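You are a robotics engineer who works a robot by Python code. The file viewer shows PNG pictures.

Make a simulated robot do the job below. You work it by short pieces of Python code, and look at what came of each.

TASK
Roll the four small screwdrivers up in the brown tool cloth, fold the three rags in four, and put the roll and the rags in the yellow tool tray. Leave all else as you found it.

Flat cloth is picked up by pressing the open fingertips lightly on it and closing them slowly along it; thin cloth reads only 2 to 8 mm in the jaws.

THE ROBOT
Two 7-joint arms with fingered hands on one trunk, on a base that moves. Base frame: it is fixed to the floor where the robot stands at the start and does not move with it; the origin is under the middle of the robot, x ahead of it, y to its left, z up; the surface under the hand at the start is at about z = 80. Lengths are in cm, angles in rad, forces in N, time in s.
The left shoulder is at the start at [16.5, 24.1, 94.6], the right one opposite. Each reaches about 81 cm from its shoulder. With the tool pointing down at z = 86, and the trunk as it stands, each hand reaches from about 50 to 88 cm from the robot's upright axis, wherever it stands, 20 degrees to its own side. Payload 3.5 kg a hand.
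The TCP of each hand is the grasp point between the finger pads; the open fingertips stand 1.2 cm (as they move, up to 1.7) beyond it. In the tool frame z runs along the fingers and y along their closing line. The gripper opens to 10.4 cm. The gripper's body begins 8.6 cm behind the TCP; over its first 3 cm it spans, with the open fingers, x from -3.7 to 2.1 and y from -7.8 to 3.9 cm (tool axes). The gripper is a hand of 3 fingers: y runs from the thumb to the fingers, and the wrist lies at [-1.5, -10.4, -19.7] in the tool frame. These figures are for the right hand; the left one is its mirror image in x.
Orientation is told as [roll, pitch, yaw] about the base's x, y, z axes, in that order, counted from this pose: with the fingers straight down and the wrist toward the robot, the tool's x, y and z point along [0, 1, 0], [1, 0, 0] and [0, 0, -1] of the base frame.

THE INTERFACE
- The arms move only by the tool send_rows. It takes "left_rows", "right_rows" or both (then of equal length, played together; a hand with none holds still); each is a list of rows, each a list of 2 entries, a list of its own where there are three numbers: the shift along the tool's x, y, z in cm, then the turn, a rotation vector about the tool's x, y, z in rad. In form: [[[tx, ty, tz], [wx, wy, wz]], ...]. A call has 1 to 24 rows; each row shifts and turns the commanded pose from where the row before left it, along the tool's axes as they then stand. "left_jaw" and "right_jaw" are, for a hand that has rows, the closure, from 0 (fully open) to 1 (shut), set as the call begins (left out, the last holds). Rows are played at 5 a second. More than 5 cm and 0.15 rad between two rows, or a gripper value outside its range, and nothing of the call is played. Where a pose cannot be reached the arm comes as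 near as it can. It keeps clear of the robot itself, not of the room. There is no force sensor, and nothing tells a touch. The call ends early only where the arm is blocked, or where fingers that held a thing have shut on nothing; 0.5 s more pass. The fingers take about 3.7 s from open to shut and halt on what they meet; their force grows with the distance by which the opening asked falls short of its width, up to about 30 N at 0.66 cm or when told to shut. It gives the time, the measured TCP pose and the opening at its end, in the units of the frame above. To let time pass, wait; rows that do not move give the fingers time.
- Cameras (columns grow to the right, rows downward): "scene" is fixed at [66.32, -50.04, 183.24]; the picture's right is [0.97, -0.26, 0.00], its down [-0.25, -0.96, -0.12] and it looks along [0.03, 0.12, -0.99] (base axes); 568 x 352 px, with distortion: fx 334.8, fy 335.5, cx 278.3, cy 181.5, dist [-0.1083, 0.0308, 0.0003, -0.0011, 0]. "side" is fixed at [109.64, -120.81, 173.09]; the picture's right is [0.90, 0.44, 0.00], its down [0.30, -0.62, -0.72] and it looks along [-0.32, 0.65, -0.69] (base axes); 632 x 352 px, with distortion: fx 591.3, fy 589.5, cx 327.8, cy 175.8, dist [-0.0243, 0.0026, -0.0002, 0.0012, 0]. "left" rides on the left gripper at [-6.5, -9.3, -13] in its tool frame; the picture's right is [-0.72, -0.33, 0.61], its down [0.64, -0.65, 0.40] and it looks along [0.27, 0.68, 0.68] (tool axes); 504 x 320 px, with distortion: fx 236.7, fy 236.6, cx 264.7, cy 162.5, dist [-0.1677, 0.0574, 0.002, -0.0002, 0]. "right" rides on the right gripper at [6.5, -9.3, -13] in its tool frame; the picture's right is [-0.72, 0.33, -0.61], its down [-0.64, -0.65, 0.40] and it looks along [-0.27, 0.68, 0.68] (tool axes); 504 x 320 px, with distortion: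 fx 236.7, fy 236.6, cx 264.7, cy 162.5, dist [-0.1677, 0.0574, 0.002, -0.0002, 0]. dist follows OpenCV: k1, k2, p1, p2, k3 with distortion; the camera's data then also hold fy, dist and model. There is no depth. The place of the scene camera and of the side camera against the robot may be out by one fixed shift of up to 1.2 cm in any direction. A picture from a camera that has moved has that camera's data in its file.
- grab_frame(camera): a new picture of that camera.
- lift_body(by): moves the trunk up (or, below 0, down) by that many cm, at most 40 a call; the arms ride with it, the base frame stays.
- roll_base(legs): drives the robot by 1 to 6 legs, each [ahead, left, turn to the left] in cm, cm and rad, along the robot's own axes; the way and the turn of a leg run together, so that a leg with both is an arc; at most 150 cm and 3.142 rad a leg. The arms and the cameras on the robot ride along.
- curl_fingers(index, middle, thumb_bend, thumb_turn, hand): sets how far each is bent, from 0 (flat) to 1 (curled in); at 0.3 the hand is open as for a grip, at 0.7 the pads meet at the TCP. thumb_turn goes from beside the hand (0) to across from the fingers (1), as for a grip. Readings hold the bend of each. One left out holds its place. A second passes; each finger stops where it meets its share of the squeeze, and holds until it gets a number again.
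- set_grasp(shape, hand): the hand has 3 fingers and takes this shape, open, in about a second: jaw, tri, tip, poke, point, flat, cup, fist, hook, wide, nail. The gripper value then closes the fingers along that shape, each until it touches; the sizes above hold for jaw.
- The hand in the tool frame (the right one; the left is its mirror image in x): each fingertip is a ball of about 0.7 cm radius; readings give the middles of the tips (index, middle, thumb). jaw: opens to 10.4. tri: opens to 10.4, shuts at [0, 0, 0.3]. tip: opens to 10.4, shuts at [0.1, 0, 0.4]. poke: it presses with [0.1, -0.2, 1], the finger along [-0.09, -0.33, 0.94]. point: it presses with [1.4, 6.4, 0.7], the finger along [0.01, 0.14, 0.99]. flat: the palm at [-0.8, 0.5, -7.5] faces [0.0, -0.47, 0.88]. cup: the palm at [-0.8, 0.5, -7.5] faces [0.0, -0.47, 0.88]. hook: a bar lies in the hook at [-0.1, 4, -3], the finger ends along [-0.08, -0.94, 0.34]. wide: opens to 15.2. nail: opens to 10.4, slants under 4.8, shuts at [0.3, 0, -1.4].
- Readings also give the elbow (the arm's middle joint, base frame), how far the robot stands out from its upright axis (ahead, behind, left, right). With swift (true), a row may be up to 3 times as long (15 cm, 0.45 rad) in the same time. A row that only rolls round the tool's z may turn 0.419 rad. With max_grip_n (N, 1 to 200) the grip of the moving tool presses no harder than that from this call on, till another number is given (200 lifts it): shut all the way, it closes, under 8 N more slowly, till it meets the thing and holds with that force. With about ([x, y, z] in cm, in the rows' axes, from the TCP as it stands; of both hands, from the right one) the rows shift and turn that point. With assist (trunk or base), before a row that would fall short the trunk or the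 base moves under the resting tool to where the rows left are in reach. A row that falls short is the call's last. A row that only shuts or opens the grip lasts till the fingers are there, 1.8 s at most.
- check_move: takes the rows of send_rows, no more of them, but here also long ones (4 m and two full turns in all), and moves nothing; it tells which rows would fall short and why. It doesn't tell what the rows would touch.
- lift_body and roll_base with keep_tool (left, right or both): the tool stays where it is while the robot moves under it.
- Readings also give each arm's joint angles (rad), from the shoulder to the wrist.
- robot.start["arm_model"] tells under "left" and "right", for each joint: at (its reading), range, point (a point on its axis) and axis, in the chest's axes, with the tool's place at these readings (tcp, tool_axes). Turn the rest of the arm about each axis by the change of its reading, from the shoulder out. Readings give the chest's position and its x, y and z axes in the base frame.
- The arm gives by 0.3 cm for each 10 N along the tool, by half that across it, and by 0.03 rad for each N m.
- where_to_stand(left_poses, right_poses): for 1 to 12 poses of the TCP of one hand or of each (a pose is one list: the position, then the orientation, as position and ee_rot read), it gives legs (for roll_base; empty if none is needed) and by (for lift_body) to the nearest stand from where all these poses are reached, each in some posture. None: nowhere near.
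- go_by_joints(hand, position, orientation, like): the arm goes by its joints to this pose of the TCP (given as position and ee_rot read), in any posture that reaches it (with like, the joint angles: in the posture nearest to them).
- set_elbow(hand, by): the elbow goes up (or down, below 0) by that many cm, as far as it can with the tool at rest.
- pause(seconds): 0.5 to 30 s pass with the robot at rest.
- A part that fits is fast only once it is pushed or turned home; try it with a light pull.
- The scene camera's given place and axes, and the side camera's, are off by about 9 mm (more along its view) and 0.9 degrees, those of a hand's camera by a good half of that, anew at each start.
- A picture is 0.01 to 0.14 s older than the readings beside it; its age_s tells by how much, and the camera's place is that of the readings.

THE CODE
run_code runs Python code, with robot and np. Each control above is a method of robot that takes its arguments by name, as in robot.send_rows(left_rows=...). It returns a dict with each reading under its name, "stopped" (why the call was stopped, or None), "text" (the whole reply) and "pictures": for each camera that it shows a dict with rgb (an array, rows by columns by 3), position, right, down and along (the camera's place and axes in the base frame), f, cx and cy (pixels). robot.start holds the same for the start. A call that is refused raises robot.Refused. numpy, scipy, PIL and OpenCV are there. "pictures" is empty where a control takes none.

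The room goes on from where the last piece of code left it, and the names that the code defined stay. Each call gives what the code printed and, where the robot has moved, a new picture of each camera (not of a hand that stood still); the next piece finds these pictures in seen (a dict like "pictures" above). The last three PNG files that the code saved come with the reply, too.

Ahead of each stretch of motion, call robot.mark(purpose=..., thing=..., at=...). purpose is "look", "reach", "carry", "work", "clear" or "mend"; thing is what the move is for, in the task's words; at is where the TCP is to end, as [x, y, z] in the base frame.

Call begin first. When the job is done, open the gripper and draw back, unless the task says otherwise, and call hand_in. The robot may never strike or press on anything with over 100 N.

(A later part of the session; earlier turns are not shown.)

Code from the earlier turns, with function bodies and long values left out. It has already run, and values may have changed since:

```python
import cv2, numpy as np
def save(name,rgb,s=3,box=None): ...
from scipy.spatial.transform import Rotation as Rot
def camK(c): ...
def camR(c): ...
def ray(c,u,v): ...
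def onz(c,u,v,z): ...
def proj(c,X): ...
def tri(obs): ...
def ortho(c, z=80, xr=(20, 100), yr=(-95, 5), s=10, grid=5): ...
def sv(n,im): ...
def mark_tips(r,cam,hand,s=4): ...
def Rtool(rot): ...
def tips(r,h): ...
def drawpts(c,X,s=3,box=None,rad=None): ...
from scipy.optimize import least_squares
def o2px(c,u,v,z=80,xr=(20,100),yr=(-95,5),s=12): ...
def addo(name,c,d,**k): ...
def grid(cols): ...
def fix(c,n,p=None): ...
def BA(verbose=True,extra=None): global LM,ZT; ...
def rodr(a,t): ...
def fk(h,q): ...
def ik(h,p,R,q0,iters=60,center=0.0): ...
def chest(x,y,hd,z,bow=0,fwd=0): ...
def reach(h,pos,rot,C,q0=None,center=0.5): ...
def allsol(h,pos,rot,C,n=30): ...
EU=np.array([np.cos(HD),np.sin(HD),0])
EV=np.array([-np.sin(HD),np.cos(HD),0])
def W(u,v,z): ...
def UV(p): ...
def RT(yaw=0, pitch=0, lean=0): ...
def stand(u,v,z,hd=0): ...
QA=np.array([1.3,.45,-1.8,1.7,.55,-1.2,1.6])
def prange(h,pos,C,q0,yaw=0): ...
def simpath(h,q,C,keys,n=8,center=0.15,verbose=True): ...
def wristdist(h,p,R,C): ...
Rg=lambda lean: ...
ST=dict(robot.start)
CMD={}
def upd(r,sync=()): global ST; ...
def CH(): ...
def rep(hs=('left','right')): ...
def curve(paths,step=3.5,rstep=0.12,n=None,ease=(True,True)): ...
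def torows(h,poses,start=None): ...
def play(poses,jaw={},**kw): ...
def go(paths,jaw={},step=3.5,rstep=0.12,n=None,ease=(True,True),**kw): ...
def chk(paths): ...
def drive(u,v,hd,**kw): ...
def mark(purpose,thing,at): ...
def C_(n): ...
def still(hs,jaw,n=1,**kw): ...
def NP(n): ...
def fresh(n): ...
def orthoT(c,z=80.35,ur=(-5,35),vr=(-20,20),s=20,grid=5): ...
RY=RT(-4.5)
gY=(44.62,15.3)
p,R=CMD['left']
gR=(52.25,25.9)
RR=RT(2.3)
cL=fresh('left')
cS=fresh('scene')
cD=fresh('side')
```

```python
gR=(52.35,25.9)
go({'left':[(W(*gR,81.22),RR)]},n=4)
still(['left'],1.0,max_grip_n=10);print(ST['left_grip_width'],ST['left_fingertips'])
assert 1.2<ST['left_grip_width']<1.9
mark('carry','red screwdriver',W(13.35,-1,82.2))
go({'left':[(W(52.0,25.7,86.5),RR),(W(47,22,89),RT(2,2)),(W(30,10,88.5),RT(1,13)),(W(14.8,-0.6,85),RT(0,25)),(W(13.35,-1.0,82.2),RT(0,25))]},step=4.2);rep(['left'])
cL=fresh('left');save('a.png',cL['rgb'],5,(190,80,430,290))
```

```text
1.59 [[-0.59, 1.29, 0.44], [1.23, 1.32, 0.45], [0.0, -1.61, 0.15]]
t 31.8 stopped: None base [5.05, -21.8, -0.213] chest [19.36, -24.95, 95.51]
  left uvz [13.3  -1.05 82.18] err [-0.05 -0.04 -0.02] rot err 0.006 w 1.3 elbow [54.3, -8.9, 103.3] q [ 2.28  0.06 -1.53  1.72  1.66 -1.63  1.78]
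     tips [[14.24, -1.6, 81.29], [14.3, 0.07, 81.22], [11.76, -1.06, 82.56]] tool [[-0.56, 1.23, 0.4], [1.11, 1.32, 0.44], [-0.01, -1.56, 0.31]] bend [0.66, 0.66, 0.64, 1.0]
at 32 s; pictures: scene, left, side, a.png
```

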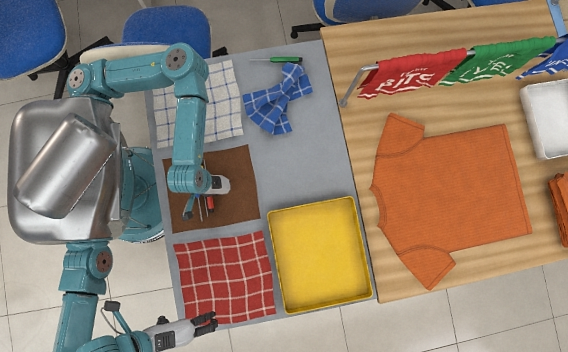

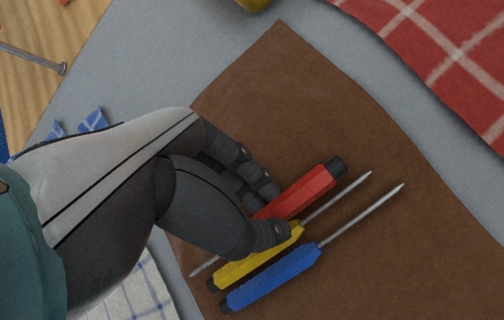

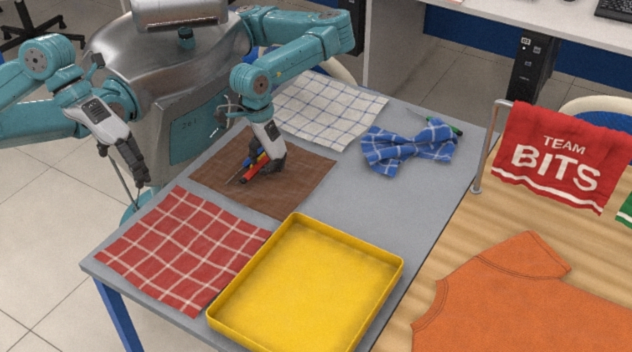

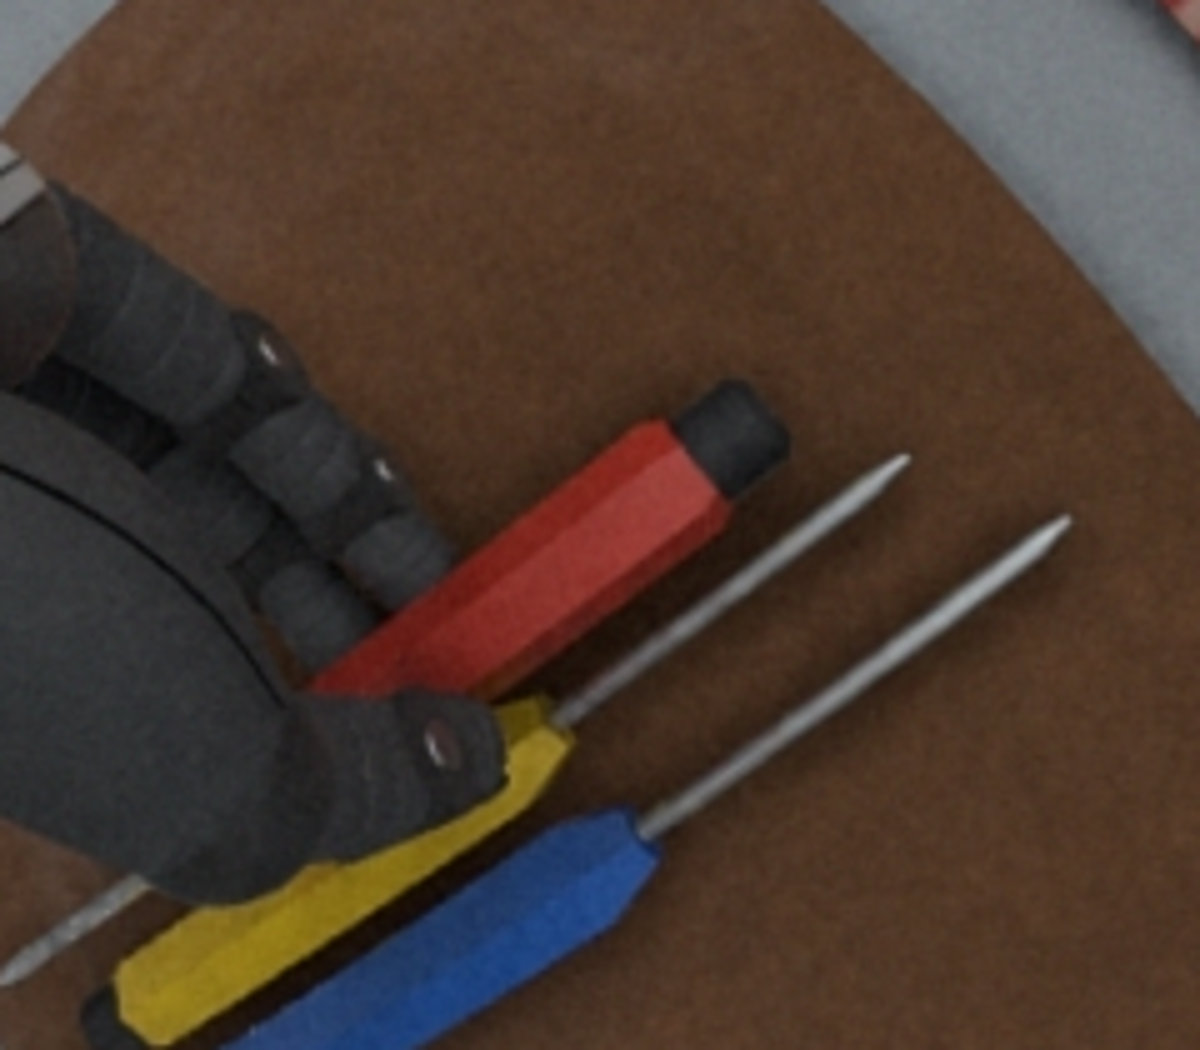

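```python
gG=(41.15,36.75);RG=RT(-98.5,-9)
p,R=CMD['left'];rel=[(p+[0,0,.03],R),(p+[0,0,.12],R),(p+[0,0,.4],R)]
sav=CMD['left'];CMD['left']=rel[-1]
pl=curve({'left':[(W(15,-0.3,85.5),RT(-4,23)),(W(26,19,89.5),RT(-50,8)),(W(38,36.8,88),RT(-95,-8)),(W(40.7,36.9,84),RG)]},step=4.2,rstep=0.135)
CMD['left']=sav
r=chk({'left':rel+pl['left']});print(len(pl['left']))
if 'every row' in r['text']:
    mark('clear','red screwdriver',W(15,0,85.5));play({'left':rel},{'left':0.74})
    mark('reach','green screwdriver',W(*gG,81.3));play(pl);rep(['left'])
    cL=fresh('left');cS=fresh('scene');cD=fresh('side')
    sv('a.png',np.hstack([orthoT(cS,81,(-3,29),(-14,14)),orthoT(cD,81,(-3,29),(-14,14))]))
    sv('b.png',orthoT(cL,80.75,(28,52),(22,45),s=30))
```

```text
every row is in reach
left fingertips at the last pose, as now bent (base frame): [[79.4, -3.5, 83.4], [81.0, -4.0, 83.7], [80.6, -1.0, 83.7]]
18
t 37.7 stopped: None base [5.05, -21.8, -0.213] chest [19.39, -24.96, 95.44]
  left uvz [40.68 36.83 83.9 ] err [-0.03 -0.07 -0.1 ] rot err 0.002 w 2.73 elbow [54.1, 9.9, 96.4] q [ 2.02  0.69 -1.14  0.72  1.87 -1.72 -1.52]
     tips [[39.87, 34.85, 83.45], [41.52, 34.72, 83.66], [41.17, 39.03, 83.71]] tool [[-0.57, 2.08, 0.32], [1.09, 1.97, 0.37], [0.13, -2.24, 0.26]] bend [0.6, 0.6, 0.59, 1.0]
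at 38 s; pictures: scene, left, side, a.png, b.png
```

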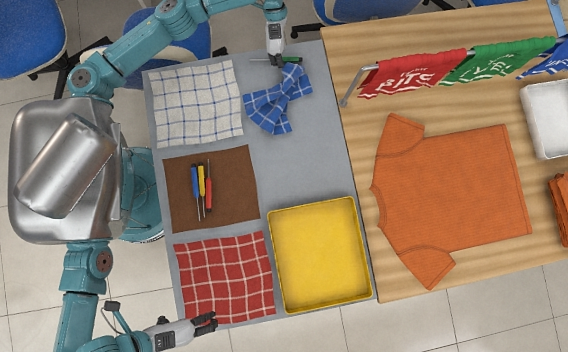

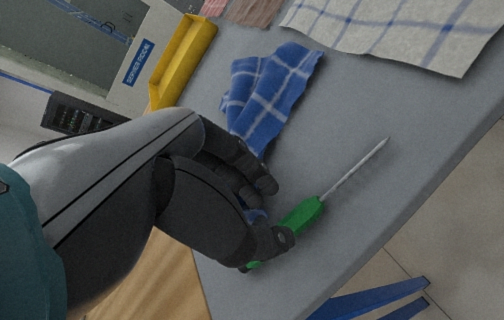

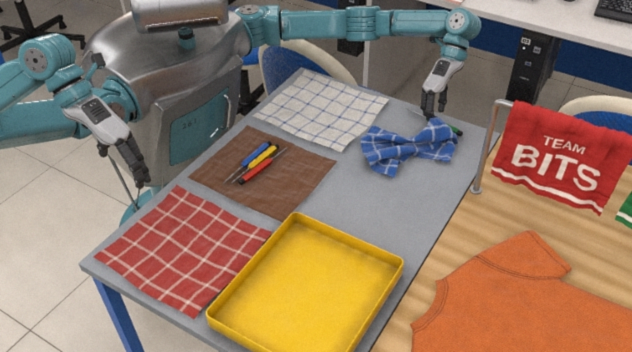

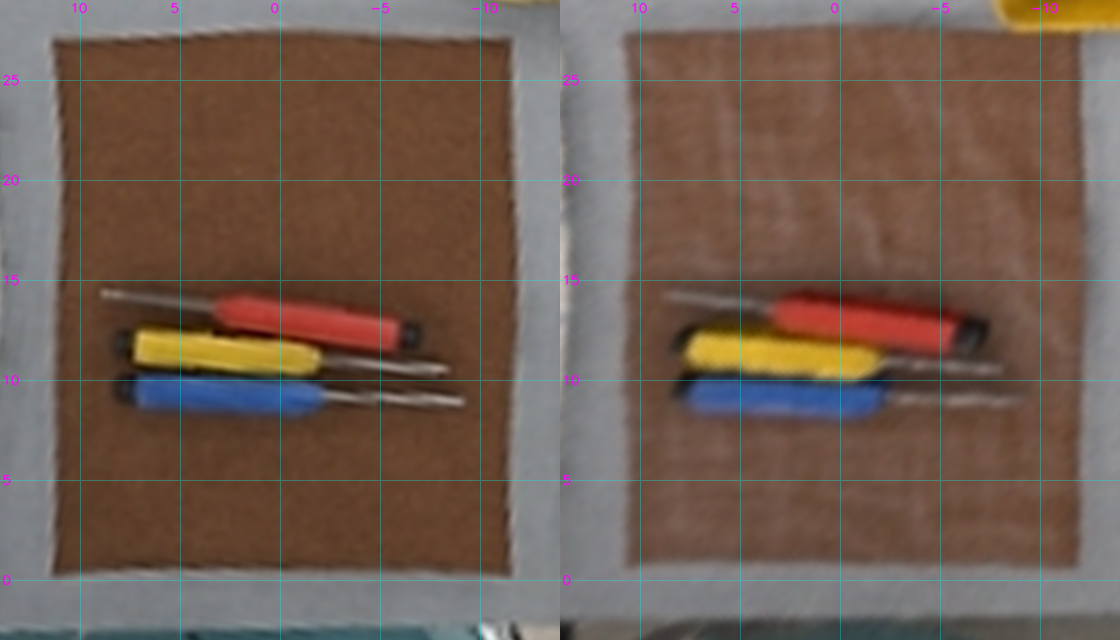

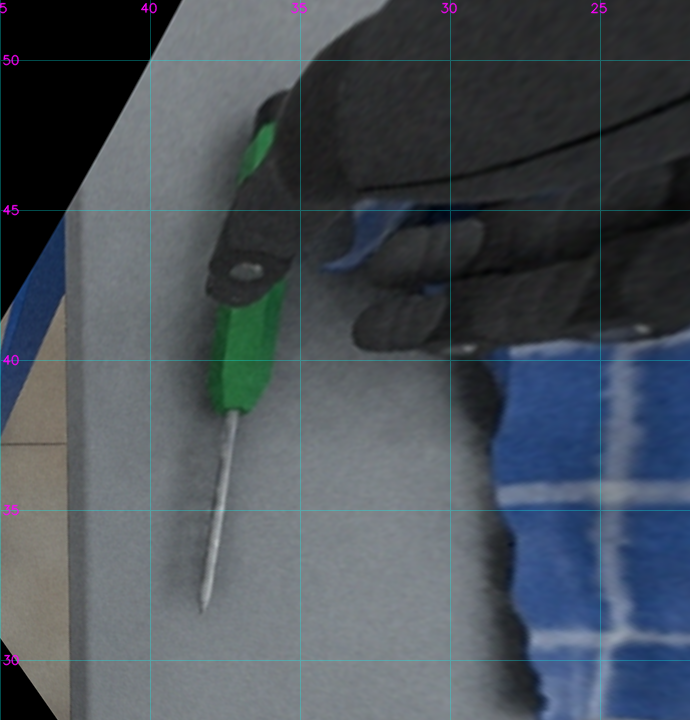

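```python
go({'left':[(W(*gG,81.3),RG)]},n=4)
still(['left'],1.0,max_grip_n=10);print(ST['left_grip_width'],ST['left_fingertips'])
assert 1.2<ST['left_grip_width']<1.9
def rotv(deg): return Rot.from_rotvec(EV*np.radians(deg)).as_matrix()
def rotu(deg): return Rot.from_rotvec(EU*np.radians(deg)).as_matrix()
def rotz(deg): return Rot.from_euler('z',deg,degrees=True).as_matrix()
RGp=rotz(-2.5)@rotv(10)@rotz(98.5)@RG
pl=curve({'left':[(W(40.2,36.9,87),RG),(W(36,33,90),rotz(10)@RG),(W(24,17,89.5),rotz(55)@RG),(W(11.5,1.8,86.5),RGp),(W(10.35,0.9,83.25),RGp)]},step=4.2,rstep=0.135)
r=chk(pl)
if 'every row' in r['text']:
    mark('carry','green screwdriver',W(10.35,0.9,83.25));play(pl);rep(['left'])
    cL=fresh('left');save('a.png',cL['rgb'],5,(190,80,430,310))
```

```text
1.33 [[-0.67, 1.43, 0.43], [1.12, 1.24, 0.39], [0.04, -1.48, 0.27]]
every row is in reach
left fingertips at the last pose, as now bent (base frame): [[47.9, -36.3, 82.5], [48.1, -34.6, 82.7], [45.2, -35.3, 83.2]]
STOPPED stopped in row 6 (left hand): the held thing left the tool; the commanded pose is now the measured one
t 41.7 stopped: stopped in row 6 (left hand): the held thing left the tool; the commanded pose is now the measured one base [5.05, -21.8, -0.213] chest [19.41, -24.96, 95.42]
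  left uvz [34.84 31.57 89.94] err [0. 0. 0.] rot err 0.000 w 0.0 elbow [50.7, 15.7, 97.4] q [ 2.07  0.92 -1.17  1.36  1.92 -1.52 -0.88]
     tips [[34.41, 31.03, 89.42], [36.03, 31.38, 89.74], [34.9, 32.11, 89.57]] tool [[-0.56, 0.51, 0.43], [1.12, 0.3, 0.38], [0.05, -0.53, 0.4]] bend [0.7, 0.71, 0.7, 1.0]
at 42 s; pictures: scene, left, side, a.png
```

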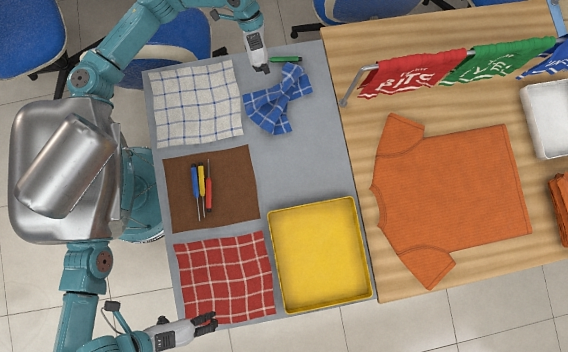

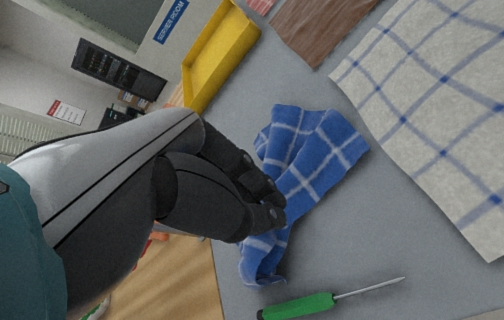

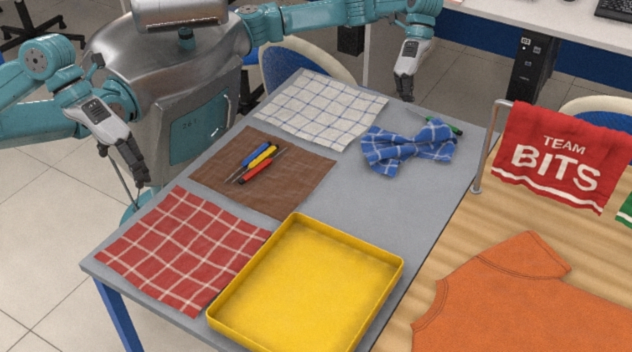

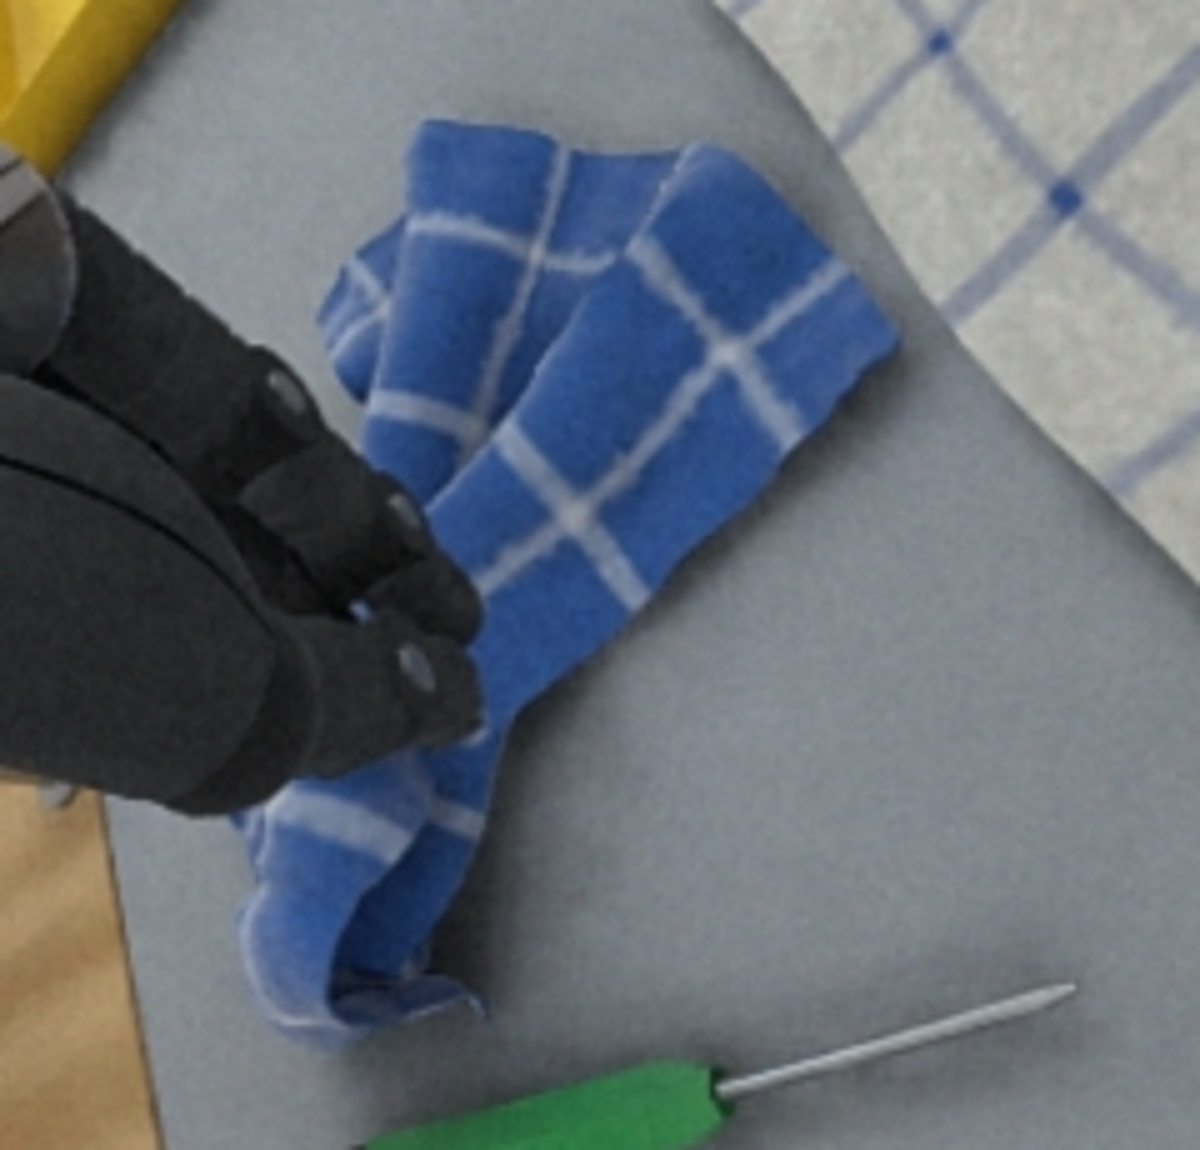

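```python
sv('b.png',np.hstack([orthoT(cL,80.72,(28,52),(25,45),s=30),orthoT(fresh('scene'),80.72,(28,52),(25,45),s=30)]))
for ln in(4,6):
    R=RT(-98.5,-ln);print(ln,wristdist('left',W(41.3,37,81.05),R,CH()));chk(curve({'left':[(W(40.7,37,85),R),(W(41.3,37,81.05),R)]}))
```

```text
4 58.201510032946906
every row is in reach
left fingertips at the last pose, as now bent (base frame): [[80.1, -2.8, 80.6], [81.8, -3.0, 80.7], [80.9, -1.9, 80.8]]
6 57.53851282304641
every row is in reach
left fingertips at the last pose, as now bent (base frame): [[80.1, -2.8, 80.6], [81.8, -3.0, 80.8], [80.9, -1.9, 80.8]]
at 42 s; pictures: scene, side, b.png
```

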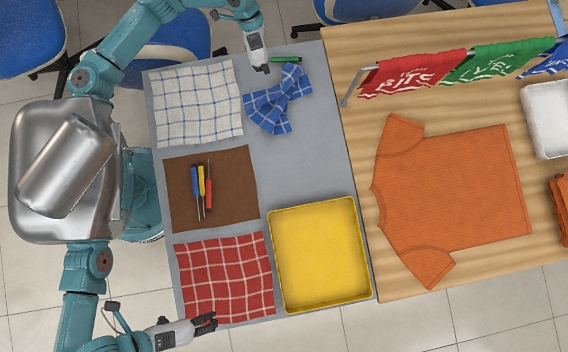

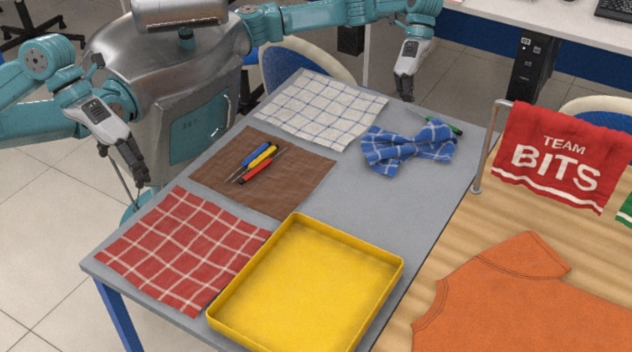

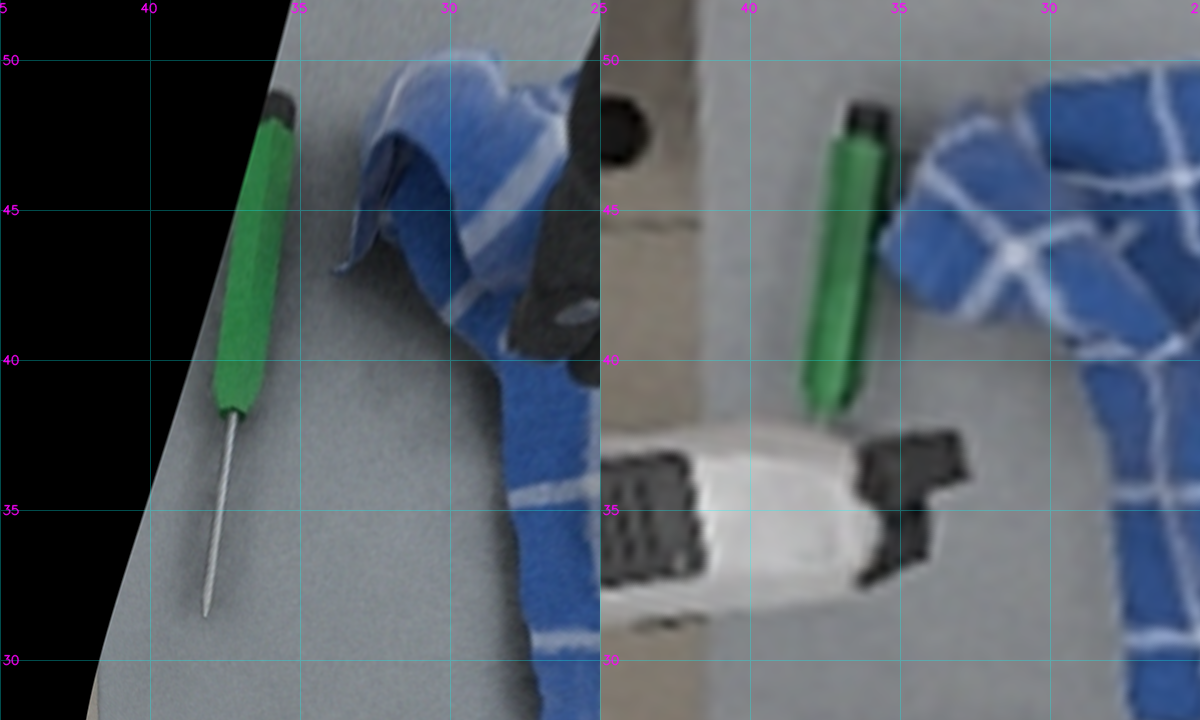

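```python
gG=(41.5,36.8);RG=RT(-98,-5)
mark('mend','green screwdriver',W(*gG,81.0))
go({'left':[(W(39.6,36.6,87.3),RT(-96,-7)),(W(40.9,36.9,83.5),RG),(W(*gG,81.0),RG)]},jaw={'left':0.73},step=2.2);rep(['left'])
still(['left'],1.0,max_grip_n=10);rep(['left'])
cL=fresh('left');save('a.png',cL['rgb'],5,(190,80,430,310))
```

```text
t 44.0 stopped: None base [5.05, -21.8, -0.213] chest [19.32, -24.97, 95.46]
  left uvz [41.42 36.73 81.29] err [-0.08 -0.07  0.29] rot err 0.011 w 2.81 elbow [55.6, 5.2, 97.0] q [ 2.04  0.53 -1.18  0.36  1.85 -1.78 -1.69]
     tips [[40.6, 34.72, 80.83], [42.2, 34.46, 80.98], [41.76, 38.93, 80.99]] tool [[-0.56, 2.1, 0.41], [1.07, 2.13, 0.4], [-0.01, -2.23, 0.31]] bend [0.59, 0.6, 0.59, 1.0]
t 45.4 stopped: None base [5.05, -21.8, -0.213] chest [19.33, -24.97, 95.44]
  left uvz [41.43 36.65 81.3 ] err [-0.08 -0.15  0.3 ] rot err 0.009 w 1.33 elbow [55.5, 5.4, 96.9] q [ 2.03  0.54 -1.18  0.38  1.85 -1.78 -1.68]
     tips [[40.67, 35.42, 80.92], [42.34, 35.39, 81.03], [41.69, 38.27, 81.04]] tool [[-0.61, 1.32, 0.32], [1.05, 1.11, 0.36], [0.0, -1.64, 0.27]] bend [0.65, 0.66, 0.64, 1.0]
at 45 s; pictures: scene, left, side, a.png
```

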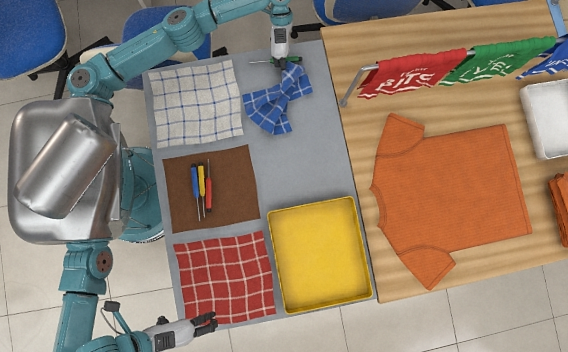

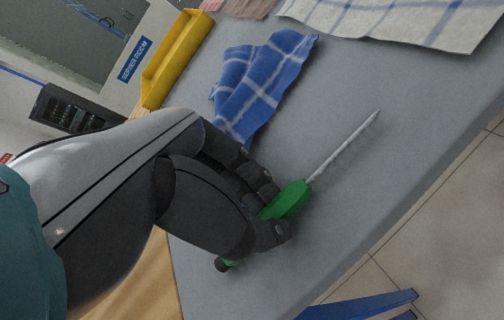

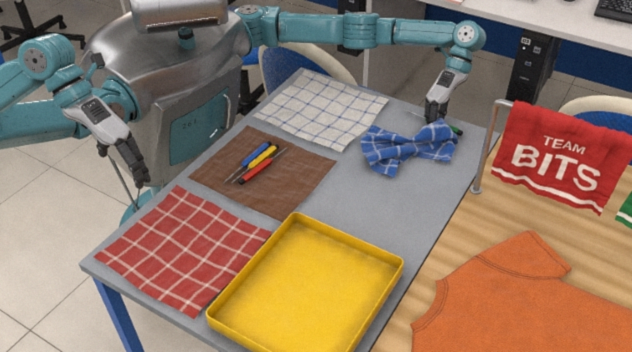

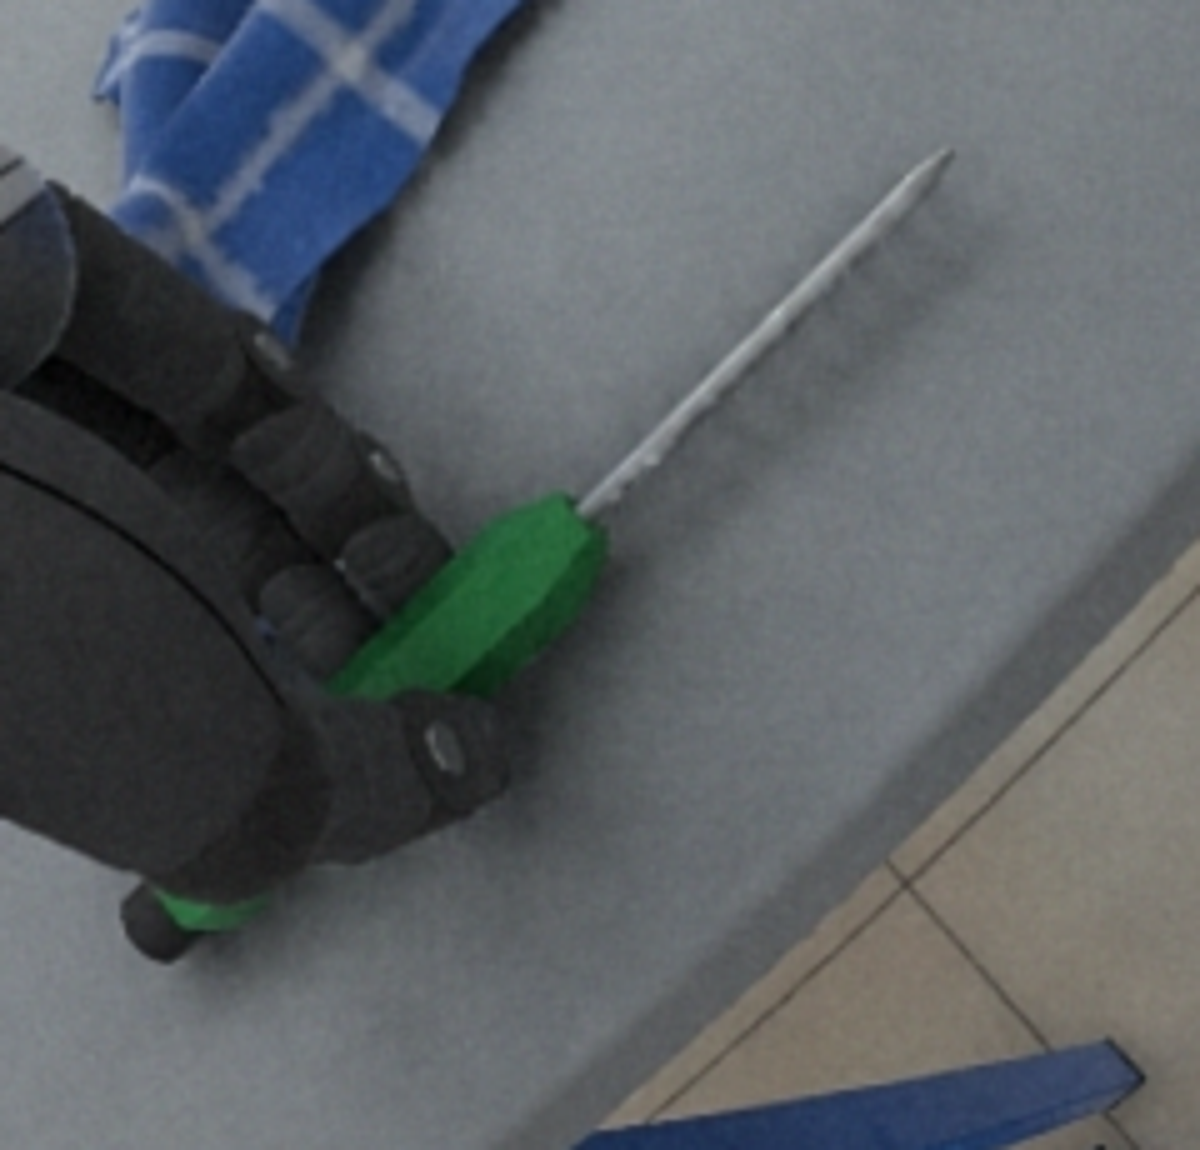

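```python
def tiltx(R,deg): return R@Rot.from_euler('x',deg,degrees=True).as_matrix()
for ln in(0,1,2,3):
  for tx in(3,):
    R=tiltx(RT(-98,-ln),tx);p=W(41.4,36.8,81.05)
    print(ln,tx,round(wristdist('left',p,R,CH()),2),(p+np.array([[-.6,1.4,.4],[1.1,1.4,.4],[0,-1.5,.27]])@R.T)[:,2]);chk({'left':[(p,R)]})
```

```text
0 3 59.24 [80.58 80.58 80.86]
left hand would fall short: row 1 (row 1: the arm is stretched; short by 0.1 cm and 0.052 rad; no clear posture reaches the last pose from here; it does with the base 10.0 cm ahead and 0.0 to the left; it does with the tool turned by [0.279, -0.436, -0.017] rad about the base axes; with assist the robot looks for a place from which the rows are in reach)
left fingertips at the last pose, as now bent (base frame): [[80.0, -3.7, 80.6], [81.7, -4.0, 80.6], [81.2, -1.0, 80.8]]
1 3 58.9 [80.56 80.59 80.86]
every row is in reach
left fingertips at the last pose, as now bent (base frame): [[80.0, -3.7, 80.6], [81.7, -4.0, 80.6], [81.2, -1.0, 80.8]]
2 3 58.56 [80.55 80.61 80.87]
every row is in reach
left fingertips at the last pose, as now bent (base frame): [[80.0, -3.7, 80.6], [81.7, -4.0, 80.6], [81.2, -1.0, 80.8]]
3 3 58.22 [80.54 80.62 80.87]
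every row is in reach
left fingertips at the last pose, as now bent (base frame): [[80.0, -3.7, 80.5], [81.7, -4.0, 80.6], [81.2, -1.0, 80.9]]
at 45 s; pictures: scene, side
```

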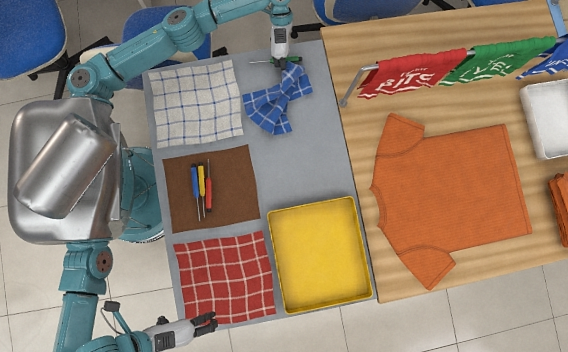

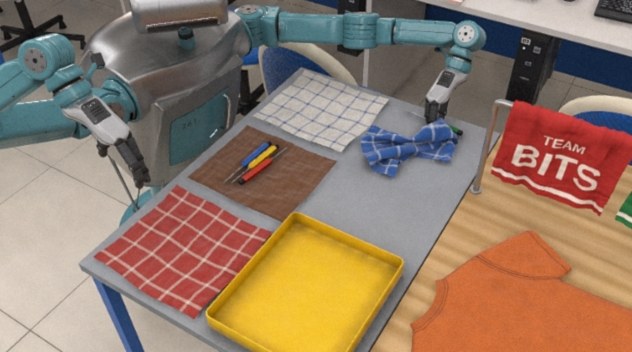

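```python
mark('carry','green screwdriver',W(10.35,1.2,83.25))
p,R=CMD['left']
play({'left':[(p+[0,0,dz]-EU*dz*.15,R) for dz in(.3,.6,1.0,1.6,2.2)]});rep(['left'])
cL=fresh('left');save('a.png',cL['rgb'],5,(190,80,430,310))
```

```text
t 46.8 stopped: None base [5.05, -21.8, -0.213] chest [19.39, -24.97, 95.43]
  left uvz [41.15 36.79 83.25] err [-0.02 -0.01  0.05] rot err 0.005 w 1.25 elbow [55.4, 5.6, 97.9] q [ 2.07  0.55 -1.17  0.4   1.84 -1.81 -1.65]
     tips [[40.39, 35.57, 82.87], [42.08, 35.55, 83.05], [41.44, 38.29, 82.99]] tool [[-0.61, 1.32, 0.32], [1.07, 1.1, 0.28], [0.04, -1.52, 0.28]] bend [0.65, 0.67, 0.64, 1.0]
at 47 s; pictures: scene, left, side, a.png
```

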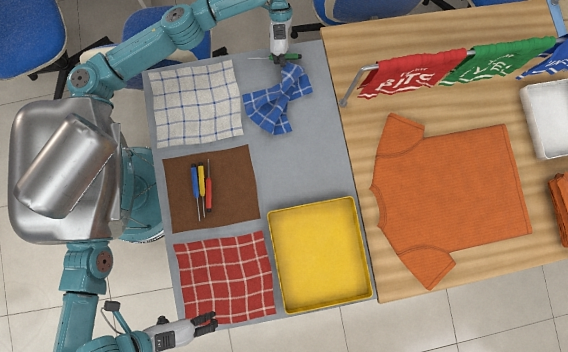

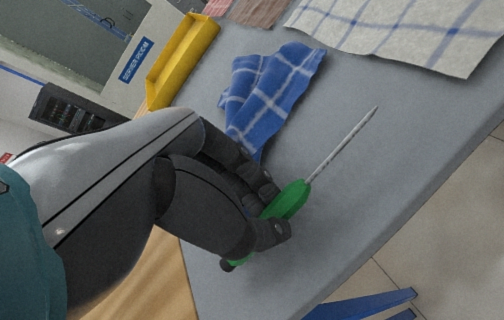

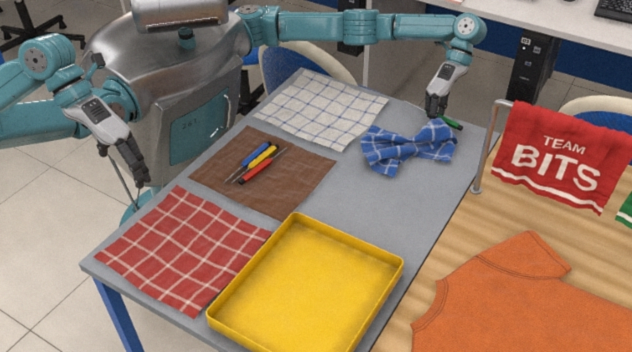

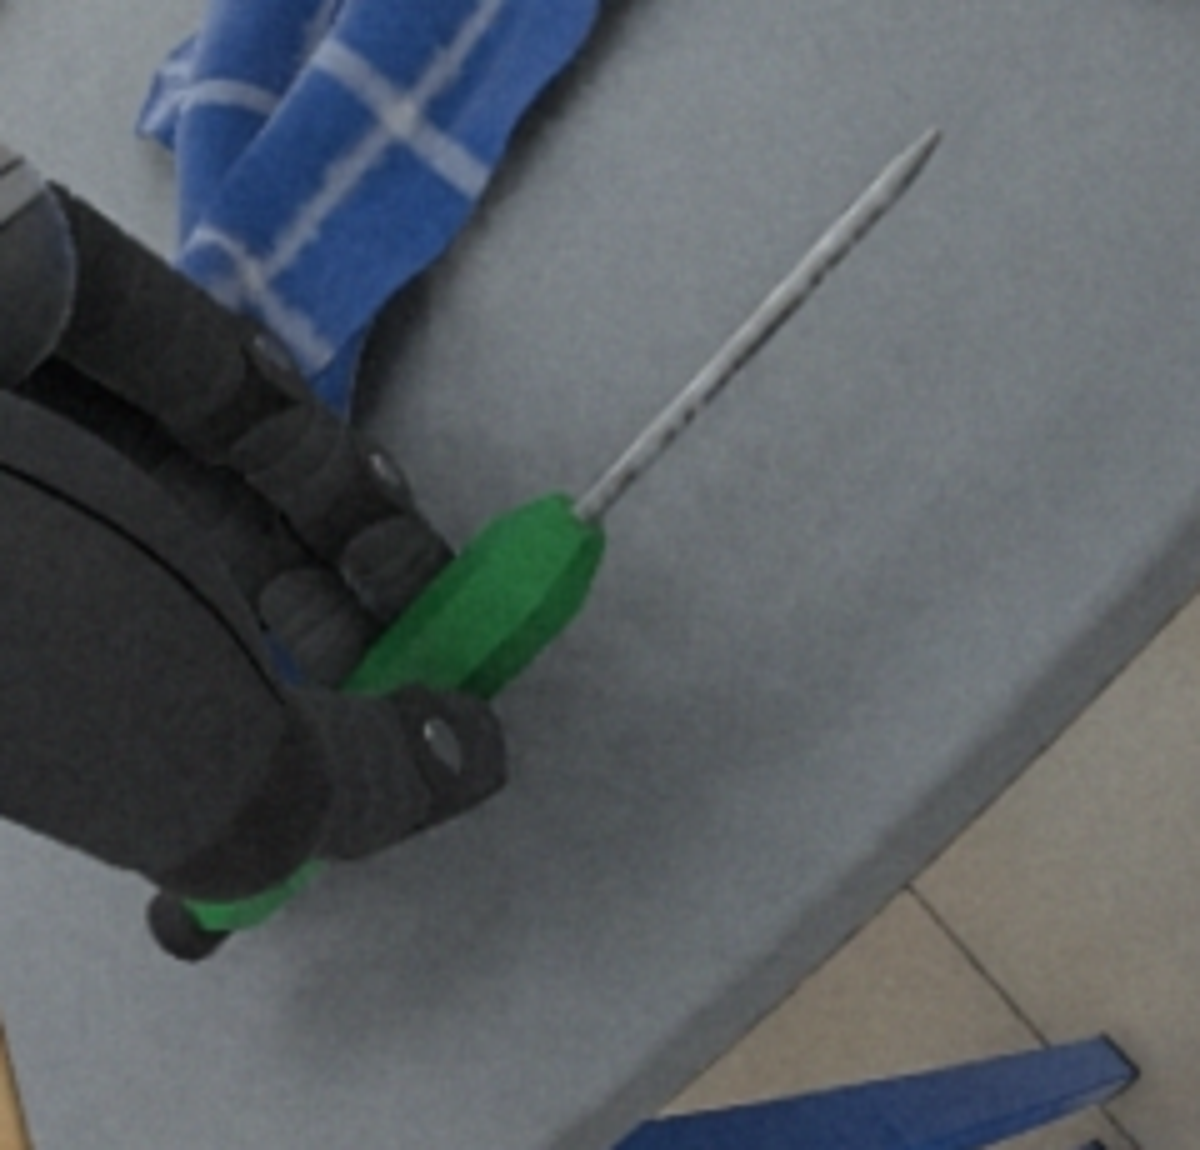

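```python
def line3(c,px,ds,p0,d0):
    def f(x):
        d=x[3:]/np.linalg.norm(x[3:]);return np.r_[(proj(c,np.array([x[:3]+d*s for s in ds]))-np.array(px)).ravel(),np.linalg.norm(x[3:])-1,3*((x[:3]+d*3.2-p0)[:3]@np.cross(d0,[0,0,1]))*10]
    s=least_squares(f,np.r_[p0,d0]);return s.x[:3],s.x[3:]/np.linalg.norm(s.x[3:]),s.fun
pm=np.array(ST['left_position']);Rm=Rtool(ST['left_ee_rot'])
n_,d_,f_=line3(cL,[(307.1,181.5),(377.1,105.5),(225,266.5)],[0,-6.8,10.3],pm+Rm@[0,-.15,.5],Rm[:,0])
print('neck in tool',Rm.T@(n_-pm),'dir',Rm.T@d_,f_,'world dir',d_@EU,d_@EV,d_[2])
```

```text
neck in tool [-3.36  0.09 -0.05] dir [ 0.99 -0.06  0.16] [-0.62  1.9   1.51 -1.34 -0.1   1.6   0.    1.28] world dir 0.9942677592401375 -0.08101466674562317 -0.06977282212789832
at 47 s; pictures: none, as the robot has not moved
```

```python
Rl=rotv(-4)@CMD['left'][1]
RGp=rotz(-3)@rotv(10)@rotz(96)@Rl
pl=curve({'left':[(W(31,36,85),rotz(4)@Rl),(W(21,24,86),rotz(40)@Rl),(W(11.5,3.5,86),RGp),(W(10.35,1.15,83.35),RGp)]},step=3.8,rstep=0.135)
play(pl);rep(['left'])
cL=fresh('left');save('a.png',cL['rgb'],5,(190,80,430,310))
```

```text
t 51.3 stopped: None base [5.05, -21.8, -0.213] chest [19.35, -24.96, 95.52]
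  left uvz [10.36  1.07 83.36] err [-0.   -0.08  0.01] rot err 0.003 w 1.25 elbow [52.3, -10.5, 107.4] q [ 2.42 -0.01 -1.56  1.92  1.61 -1.71  1.87]
     tips [[11.52, 0.41, 82.7], [11.5, 2.07, 83.03], [8.83, 1.29, 83.39]] tool [[-0.61, 1.32, 0.32], [1.07, 1.1, 0.28], [0.04, -1.52, 0.28]] bend [0.65, 0.67, 0.64, 1.0]
at 51 s; pictures: scene, left, side, a.png
```

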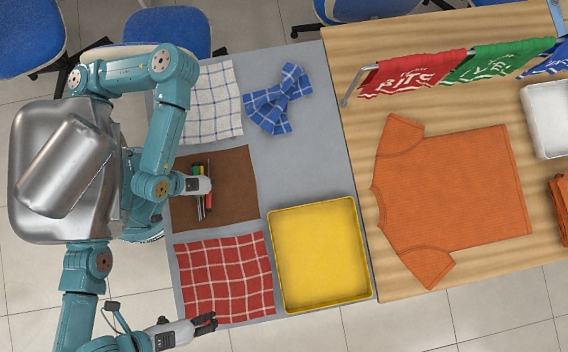

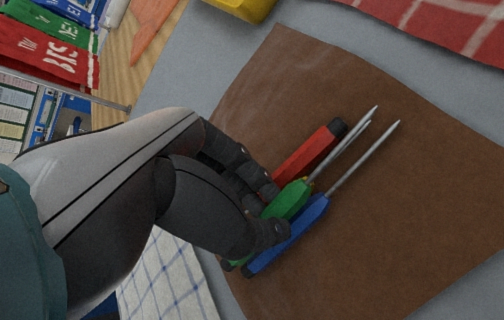

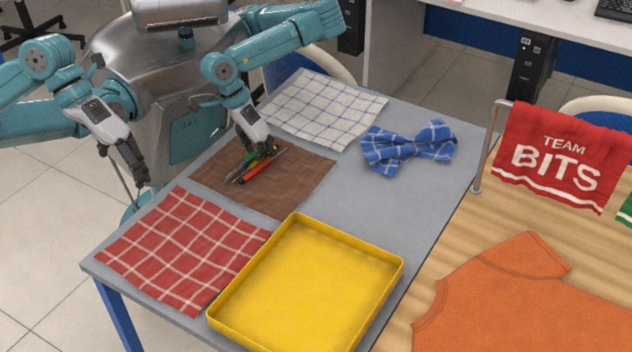

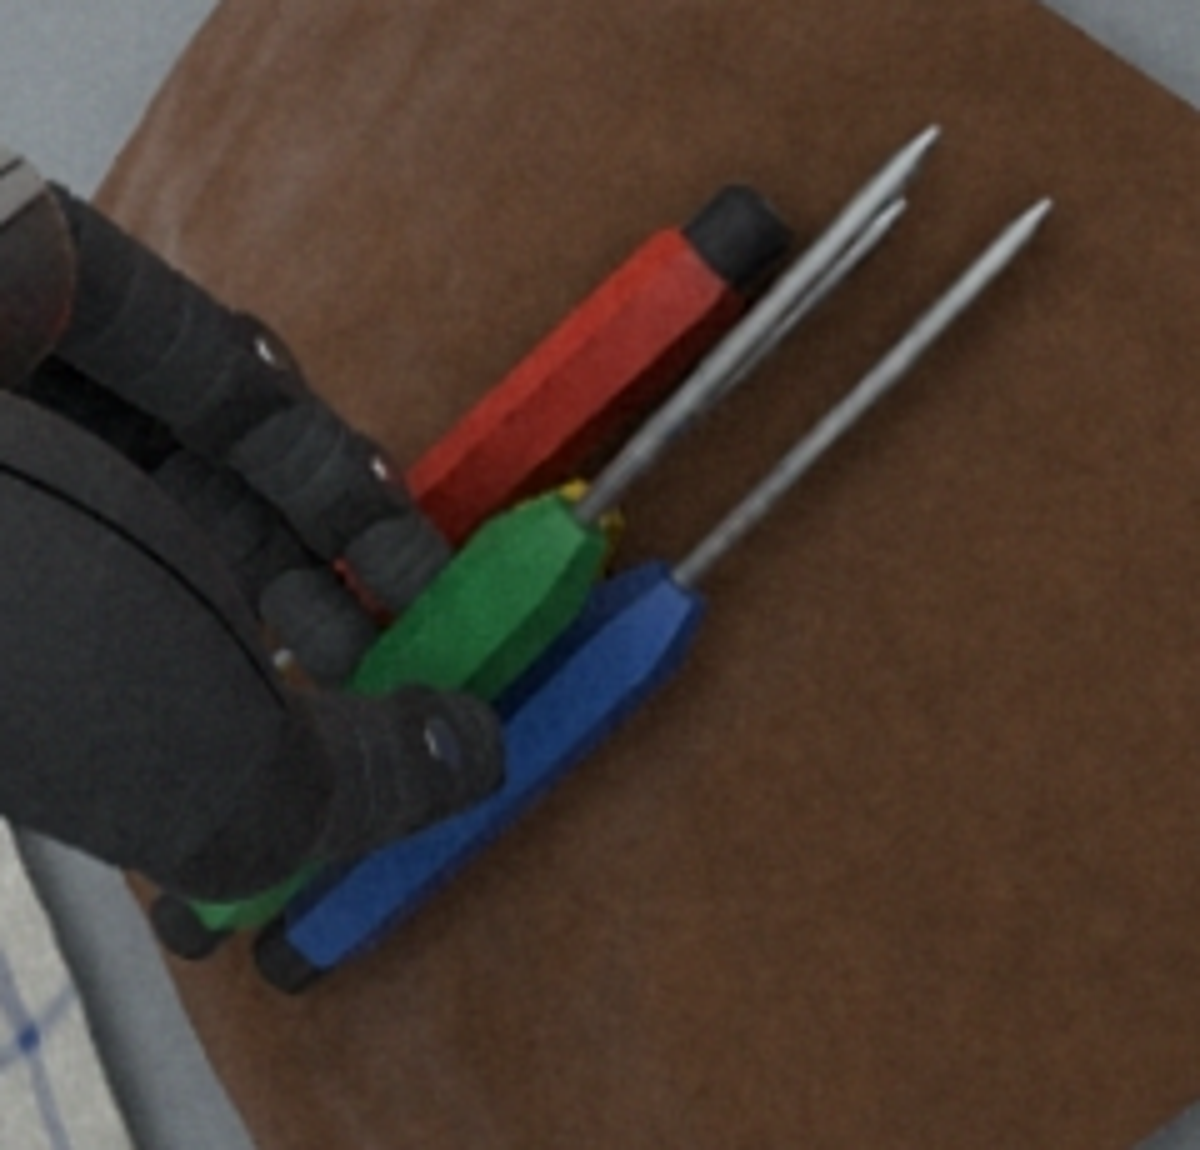

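```python
def torso_clear(pts,C,extra=()):
    c,Rc=C;m=99
    samples=[(pts[3]+(pts[5]-pts[3])*t,5.5) for t in np.linspace(0,1,5)]+list(extra)
    for p,rad in samples:
        q=Rc.T@(p-c);d=np.array([max(q[0]-5.5,-15-q[0],0),max(abs(q[1])-12,0),max(q[2]-5,0)]);m=min(m,np.linalg.norm(d)-5-rad)
    return m
def evalposes(h,poses,C,q0=QA):
    q=q0;wm=9;wc=99;we=0;ez=999
    for p,R in poses:
        q,err,mg,pts=reach(h,p,R,C,q,center=0.4)
        cam=p+R@np.array([6.5 if h=='right' else -6.5,-9.3,-13])
        wm=min(wm,mg);we=max(we,err);wc=min(wc,torso_clear(pts,C,[(cam,3)]));ez=min(ez,pts[3][2])
    return (round(we,1),round(wm,2),round(wc,1),round(ez))
flap=lambda sg:[(W(2.6,8.7*sg,81.3),RT(0,0,-5*sg)),(W(7,8.7*sg,86),RT(0,20,-5*sg)),(W(13,8.7*sg,84),RT(0,50,-5*sg))]
roll=[(W(11.5,0,83),RT(0,a)) for a in(-30,0,25,50)]
for z in(98.6,105,112,120):
  for su,sv_,hd in[(-32.4,10.8,-7),(-32,0,0),(-28,0,0),(-28,8,0),(-26,10.8,-7)]:
    C=stand(su,sv_,z,hd)
    print(z,su,sv_,hd,'L',evalposes('left',flap(1),C),'R',evalposes('right',flap(-1),C),'roll',evalposes('right',roll,C))
```

```text
98.6 -32.4 10.8 -7 L (np.float64(0.0), np.float64(0.25), np.float64(8.2), 103) R (np.float64(0.0), np.float64(0.08), np.float64(12.4), 100) roll (np.float64(0.0), np.float64(0.2), np.float64(10.3), 97)
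98.6 -32 0 0 L (np.float64(0.0), np.float64(0.07), np.float64(8.2), 104) R (np.float64(0.0), np.float64(0.07), np.float64(8.2), 104) roll (np.float64(0.0), np.float64(0.19), np.float64(8.6), 101)
98.6 -28 0 0 L (np.float64(3.1), np.float64(0.02), np.float64(6.3), 104) R (np.float64(3.1), np.float64(0.02), np.float64(6.3), 104) roll (np.float64(0.0), np.float64(0.13), np.float64(4.6), 104)
98.6 -28 8 0 L (np.float64(0.0), np.float64(0.14), np.float64(4.2), 104) R (np.float64(8.1), np.float64(0.02), np.float64(7.8), 102) roll (np.float64(0.2), np.float64(0.02), np.float64(4.7), 103)
98.6 -26 10.8 -7 L (np.float64(0.0), np.float64(0.1), np.float64(1.9), 104) R (np.float64(7.3), np.float64(0.02), np.float64(7.4), 101) roll (np.float64(1.3), np.float64(0.02), np.float64(4.8), 100)
105 -32.4 10.8 -7 L (np.float64(0.0), np.float64(0.26), np.float64(8.2), 106) R (np.float64(0.0), np.float64(0.09), np.float64(12.4), 102) roll (np.float64(0.0), np.float64(0.26), np.float64(10.3), 96)
105 -32 0 0 L (np.float64(0.0), np.float64(0.08), np.float64(8.2), 104) R (np.float64(0.0), np.float64(0.08), np.float64(8.2), 104) roll (np.float64(0.0), np.float64(0.16), np.float64(8.6), 97)
105 -28 0 0 L (np.float64(2.7), np.float64(0.02), np.float64(6.0), 106) R (np.float64(2.7), np.float64(0.02), np.float64(6.0), 106) roll (np.float64(0.3), np.float64(0.02), np.float64(4.6), 95)
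105 -28 8 0 L (np.float64(0.0), np.float64(0.15), np.float64(4.2), 106) R (np.float64(8.1), np.float64(0.02), np.float64(7.8), 102) roll (np.float64(0.0), np.float64(0.08), np.float64(4.6), 94)
105 -26 10.8 -7 L (np.float64(0.0), np.float64(0.11), np.float64(1.9), 106) R (np.float64(7.3), np.float64(0.02), np.float64(7.4), 101) roll (np.float64(0.0), np.float64(0.06), np.float64(4.0), 94)
112 -32.4 10.8 -7 L (np.float64(0.0), np.float64(0.33), np.float64(8.2), 105) R (np.float64(0.0), np.float64(0.17), np.float64(12.4), 104) roll (np.float64(0.0), np.float64(0.39), np.float64(10.3), 97)
112 -32 0 0 L (np.float64(0.0), np.float64(0.16), np.float64(8.2), 103) R (np.float64(0.0), np.float64(0.16), np.float64(8.2), 103) roll (np.float64(0.0), np.float64(0.28), np.float64(8.6), 95)
112 -28 0 0 L (np.float64(0.0), np.float64(0.04), np.float64(4.2), 103) R (np.float64(0.0), np.float64(0.04), np.float64(4.2), 103) roll (np.float64(0.0), np.float64(0.17), np.float64(4.6), 92)
112 -28 8 0 L (np.float64(0.0), np.float64(0.23), np.float64(4.2), 104) R (np.float64(3.9), np.float64(0.02), np.float64(7.8), 102) roll (np.float64(0.0), np.float64(0.22), np.float64(4.6), 93)
112 -26 10.8 -7 L (np.float64(0.0), np.float64(0.19), np.float64(1.9), 106) R (np.float64(3.1), np.float64(0.02), np.float64(7.4), 102) roll (np.float64(0.0), np.float64(0.2), np.float64(4.0), 94)
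120 -32.4 10.8 -7 L (np.float64(0.0), np.float64(0.37), np.float64(8.2), 104) R (np.float64(0.0), np.float64(0.33), np.float64(12.4), 108) roll (np.float64(0.0), np.float64(0.38), np.float64(9.6), 100)
120 -32 0 0 L (np.float64(0.0), np.float64(0.32), np.float64(8.2), 105) R (np.float64(0.0), np.float64(0.32), np.float64(8.2), 105) roll (np.float64(0.0), np.float64(0.28), np.float64(7.7), 98)
120 -28 0 0 L (np.float64(0.0), np.float64(0.22), np.float64(4.2), 103) R (np.float64(0.0), np.float64(0.22), np.float64(4.2), 103) roll (np.float64(0.0), np.float64(0.35), np.float64(4.3), 96)
120 -28 8 0 L (np.float64(0.0), np.float64(0.33), np.float64(4.2), 102) R (np.float64(0.0), np.float64(0.12), np.float64(6.2), 107) roll (np.float64(0.0), np.float64(0.44), np.float64(4.6), 98)
120 -26 10.8 -7 L (np.float64(0.0), np.float64(0.19), np.float64(1.9), 102) R (np.float64(0.0), np.float64(0.14), np.float64(6.9), 107) roll (np.float64(0.0), np.float64(0.42), np.float64(4.0), 98)
at 51 s; pictures: none, as the robot has not moved
```

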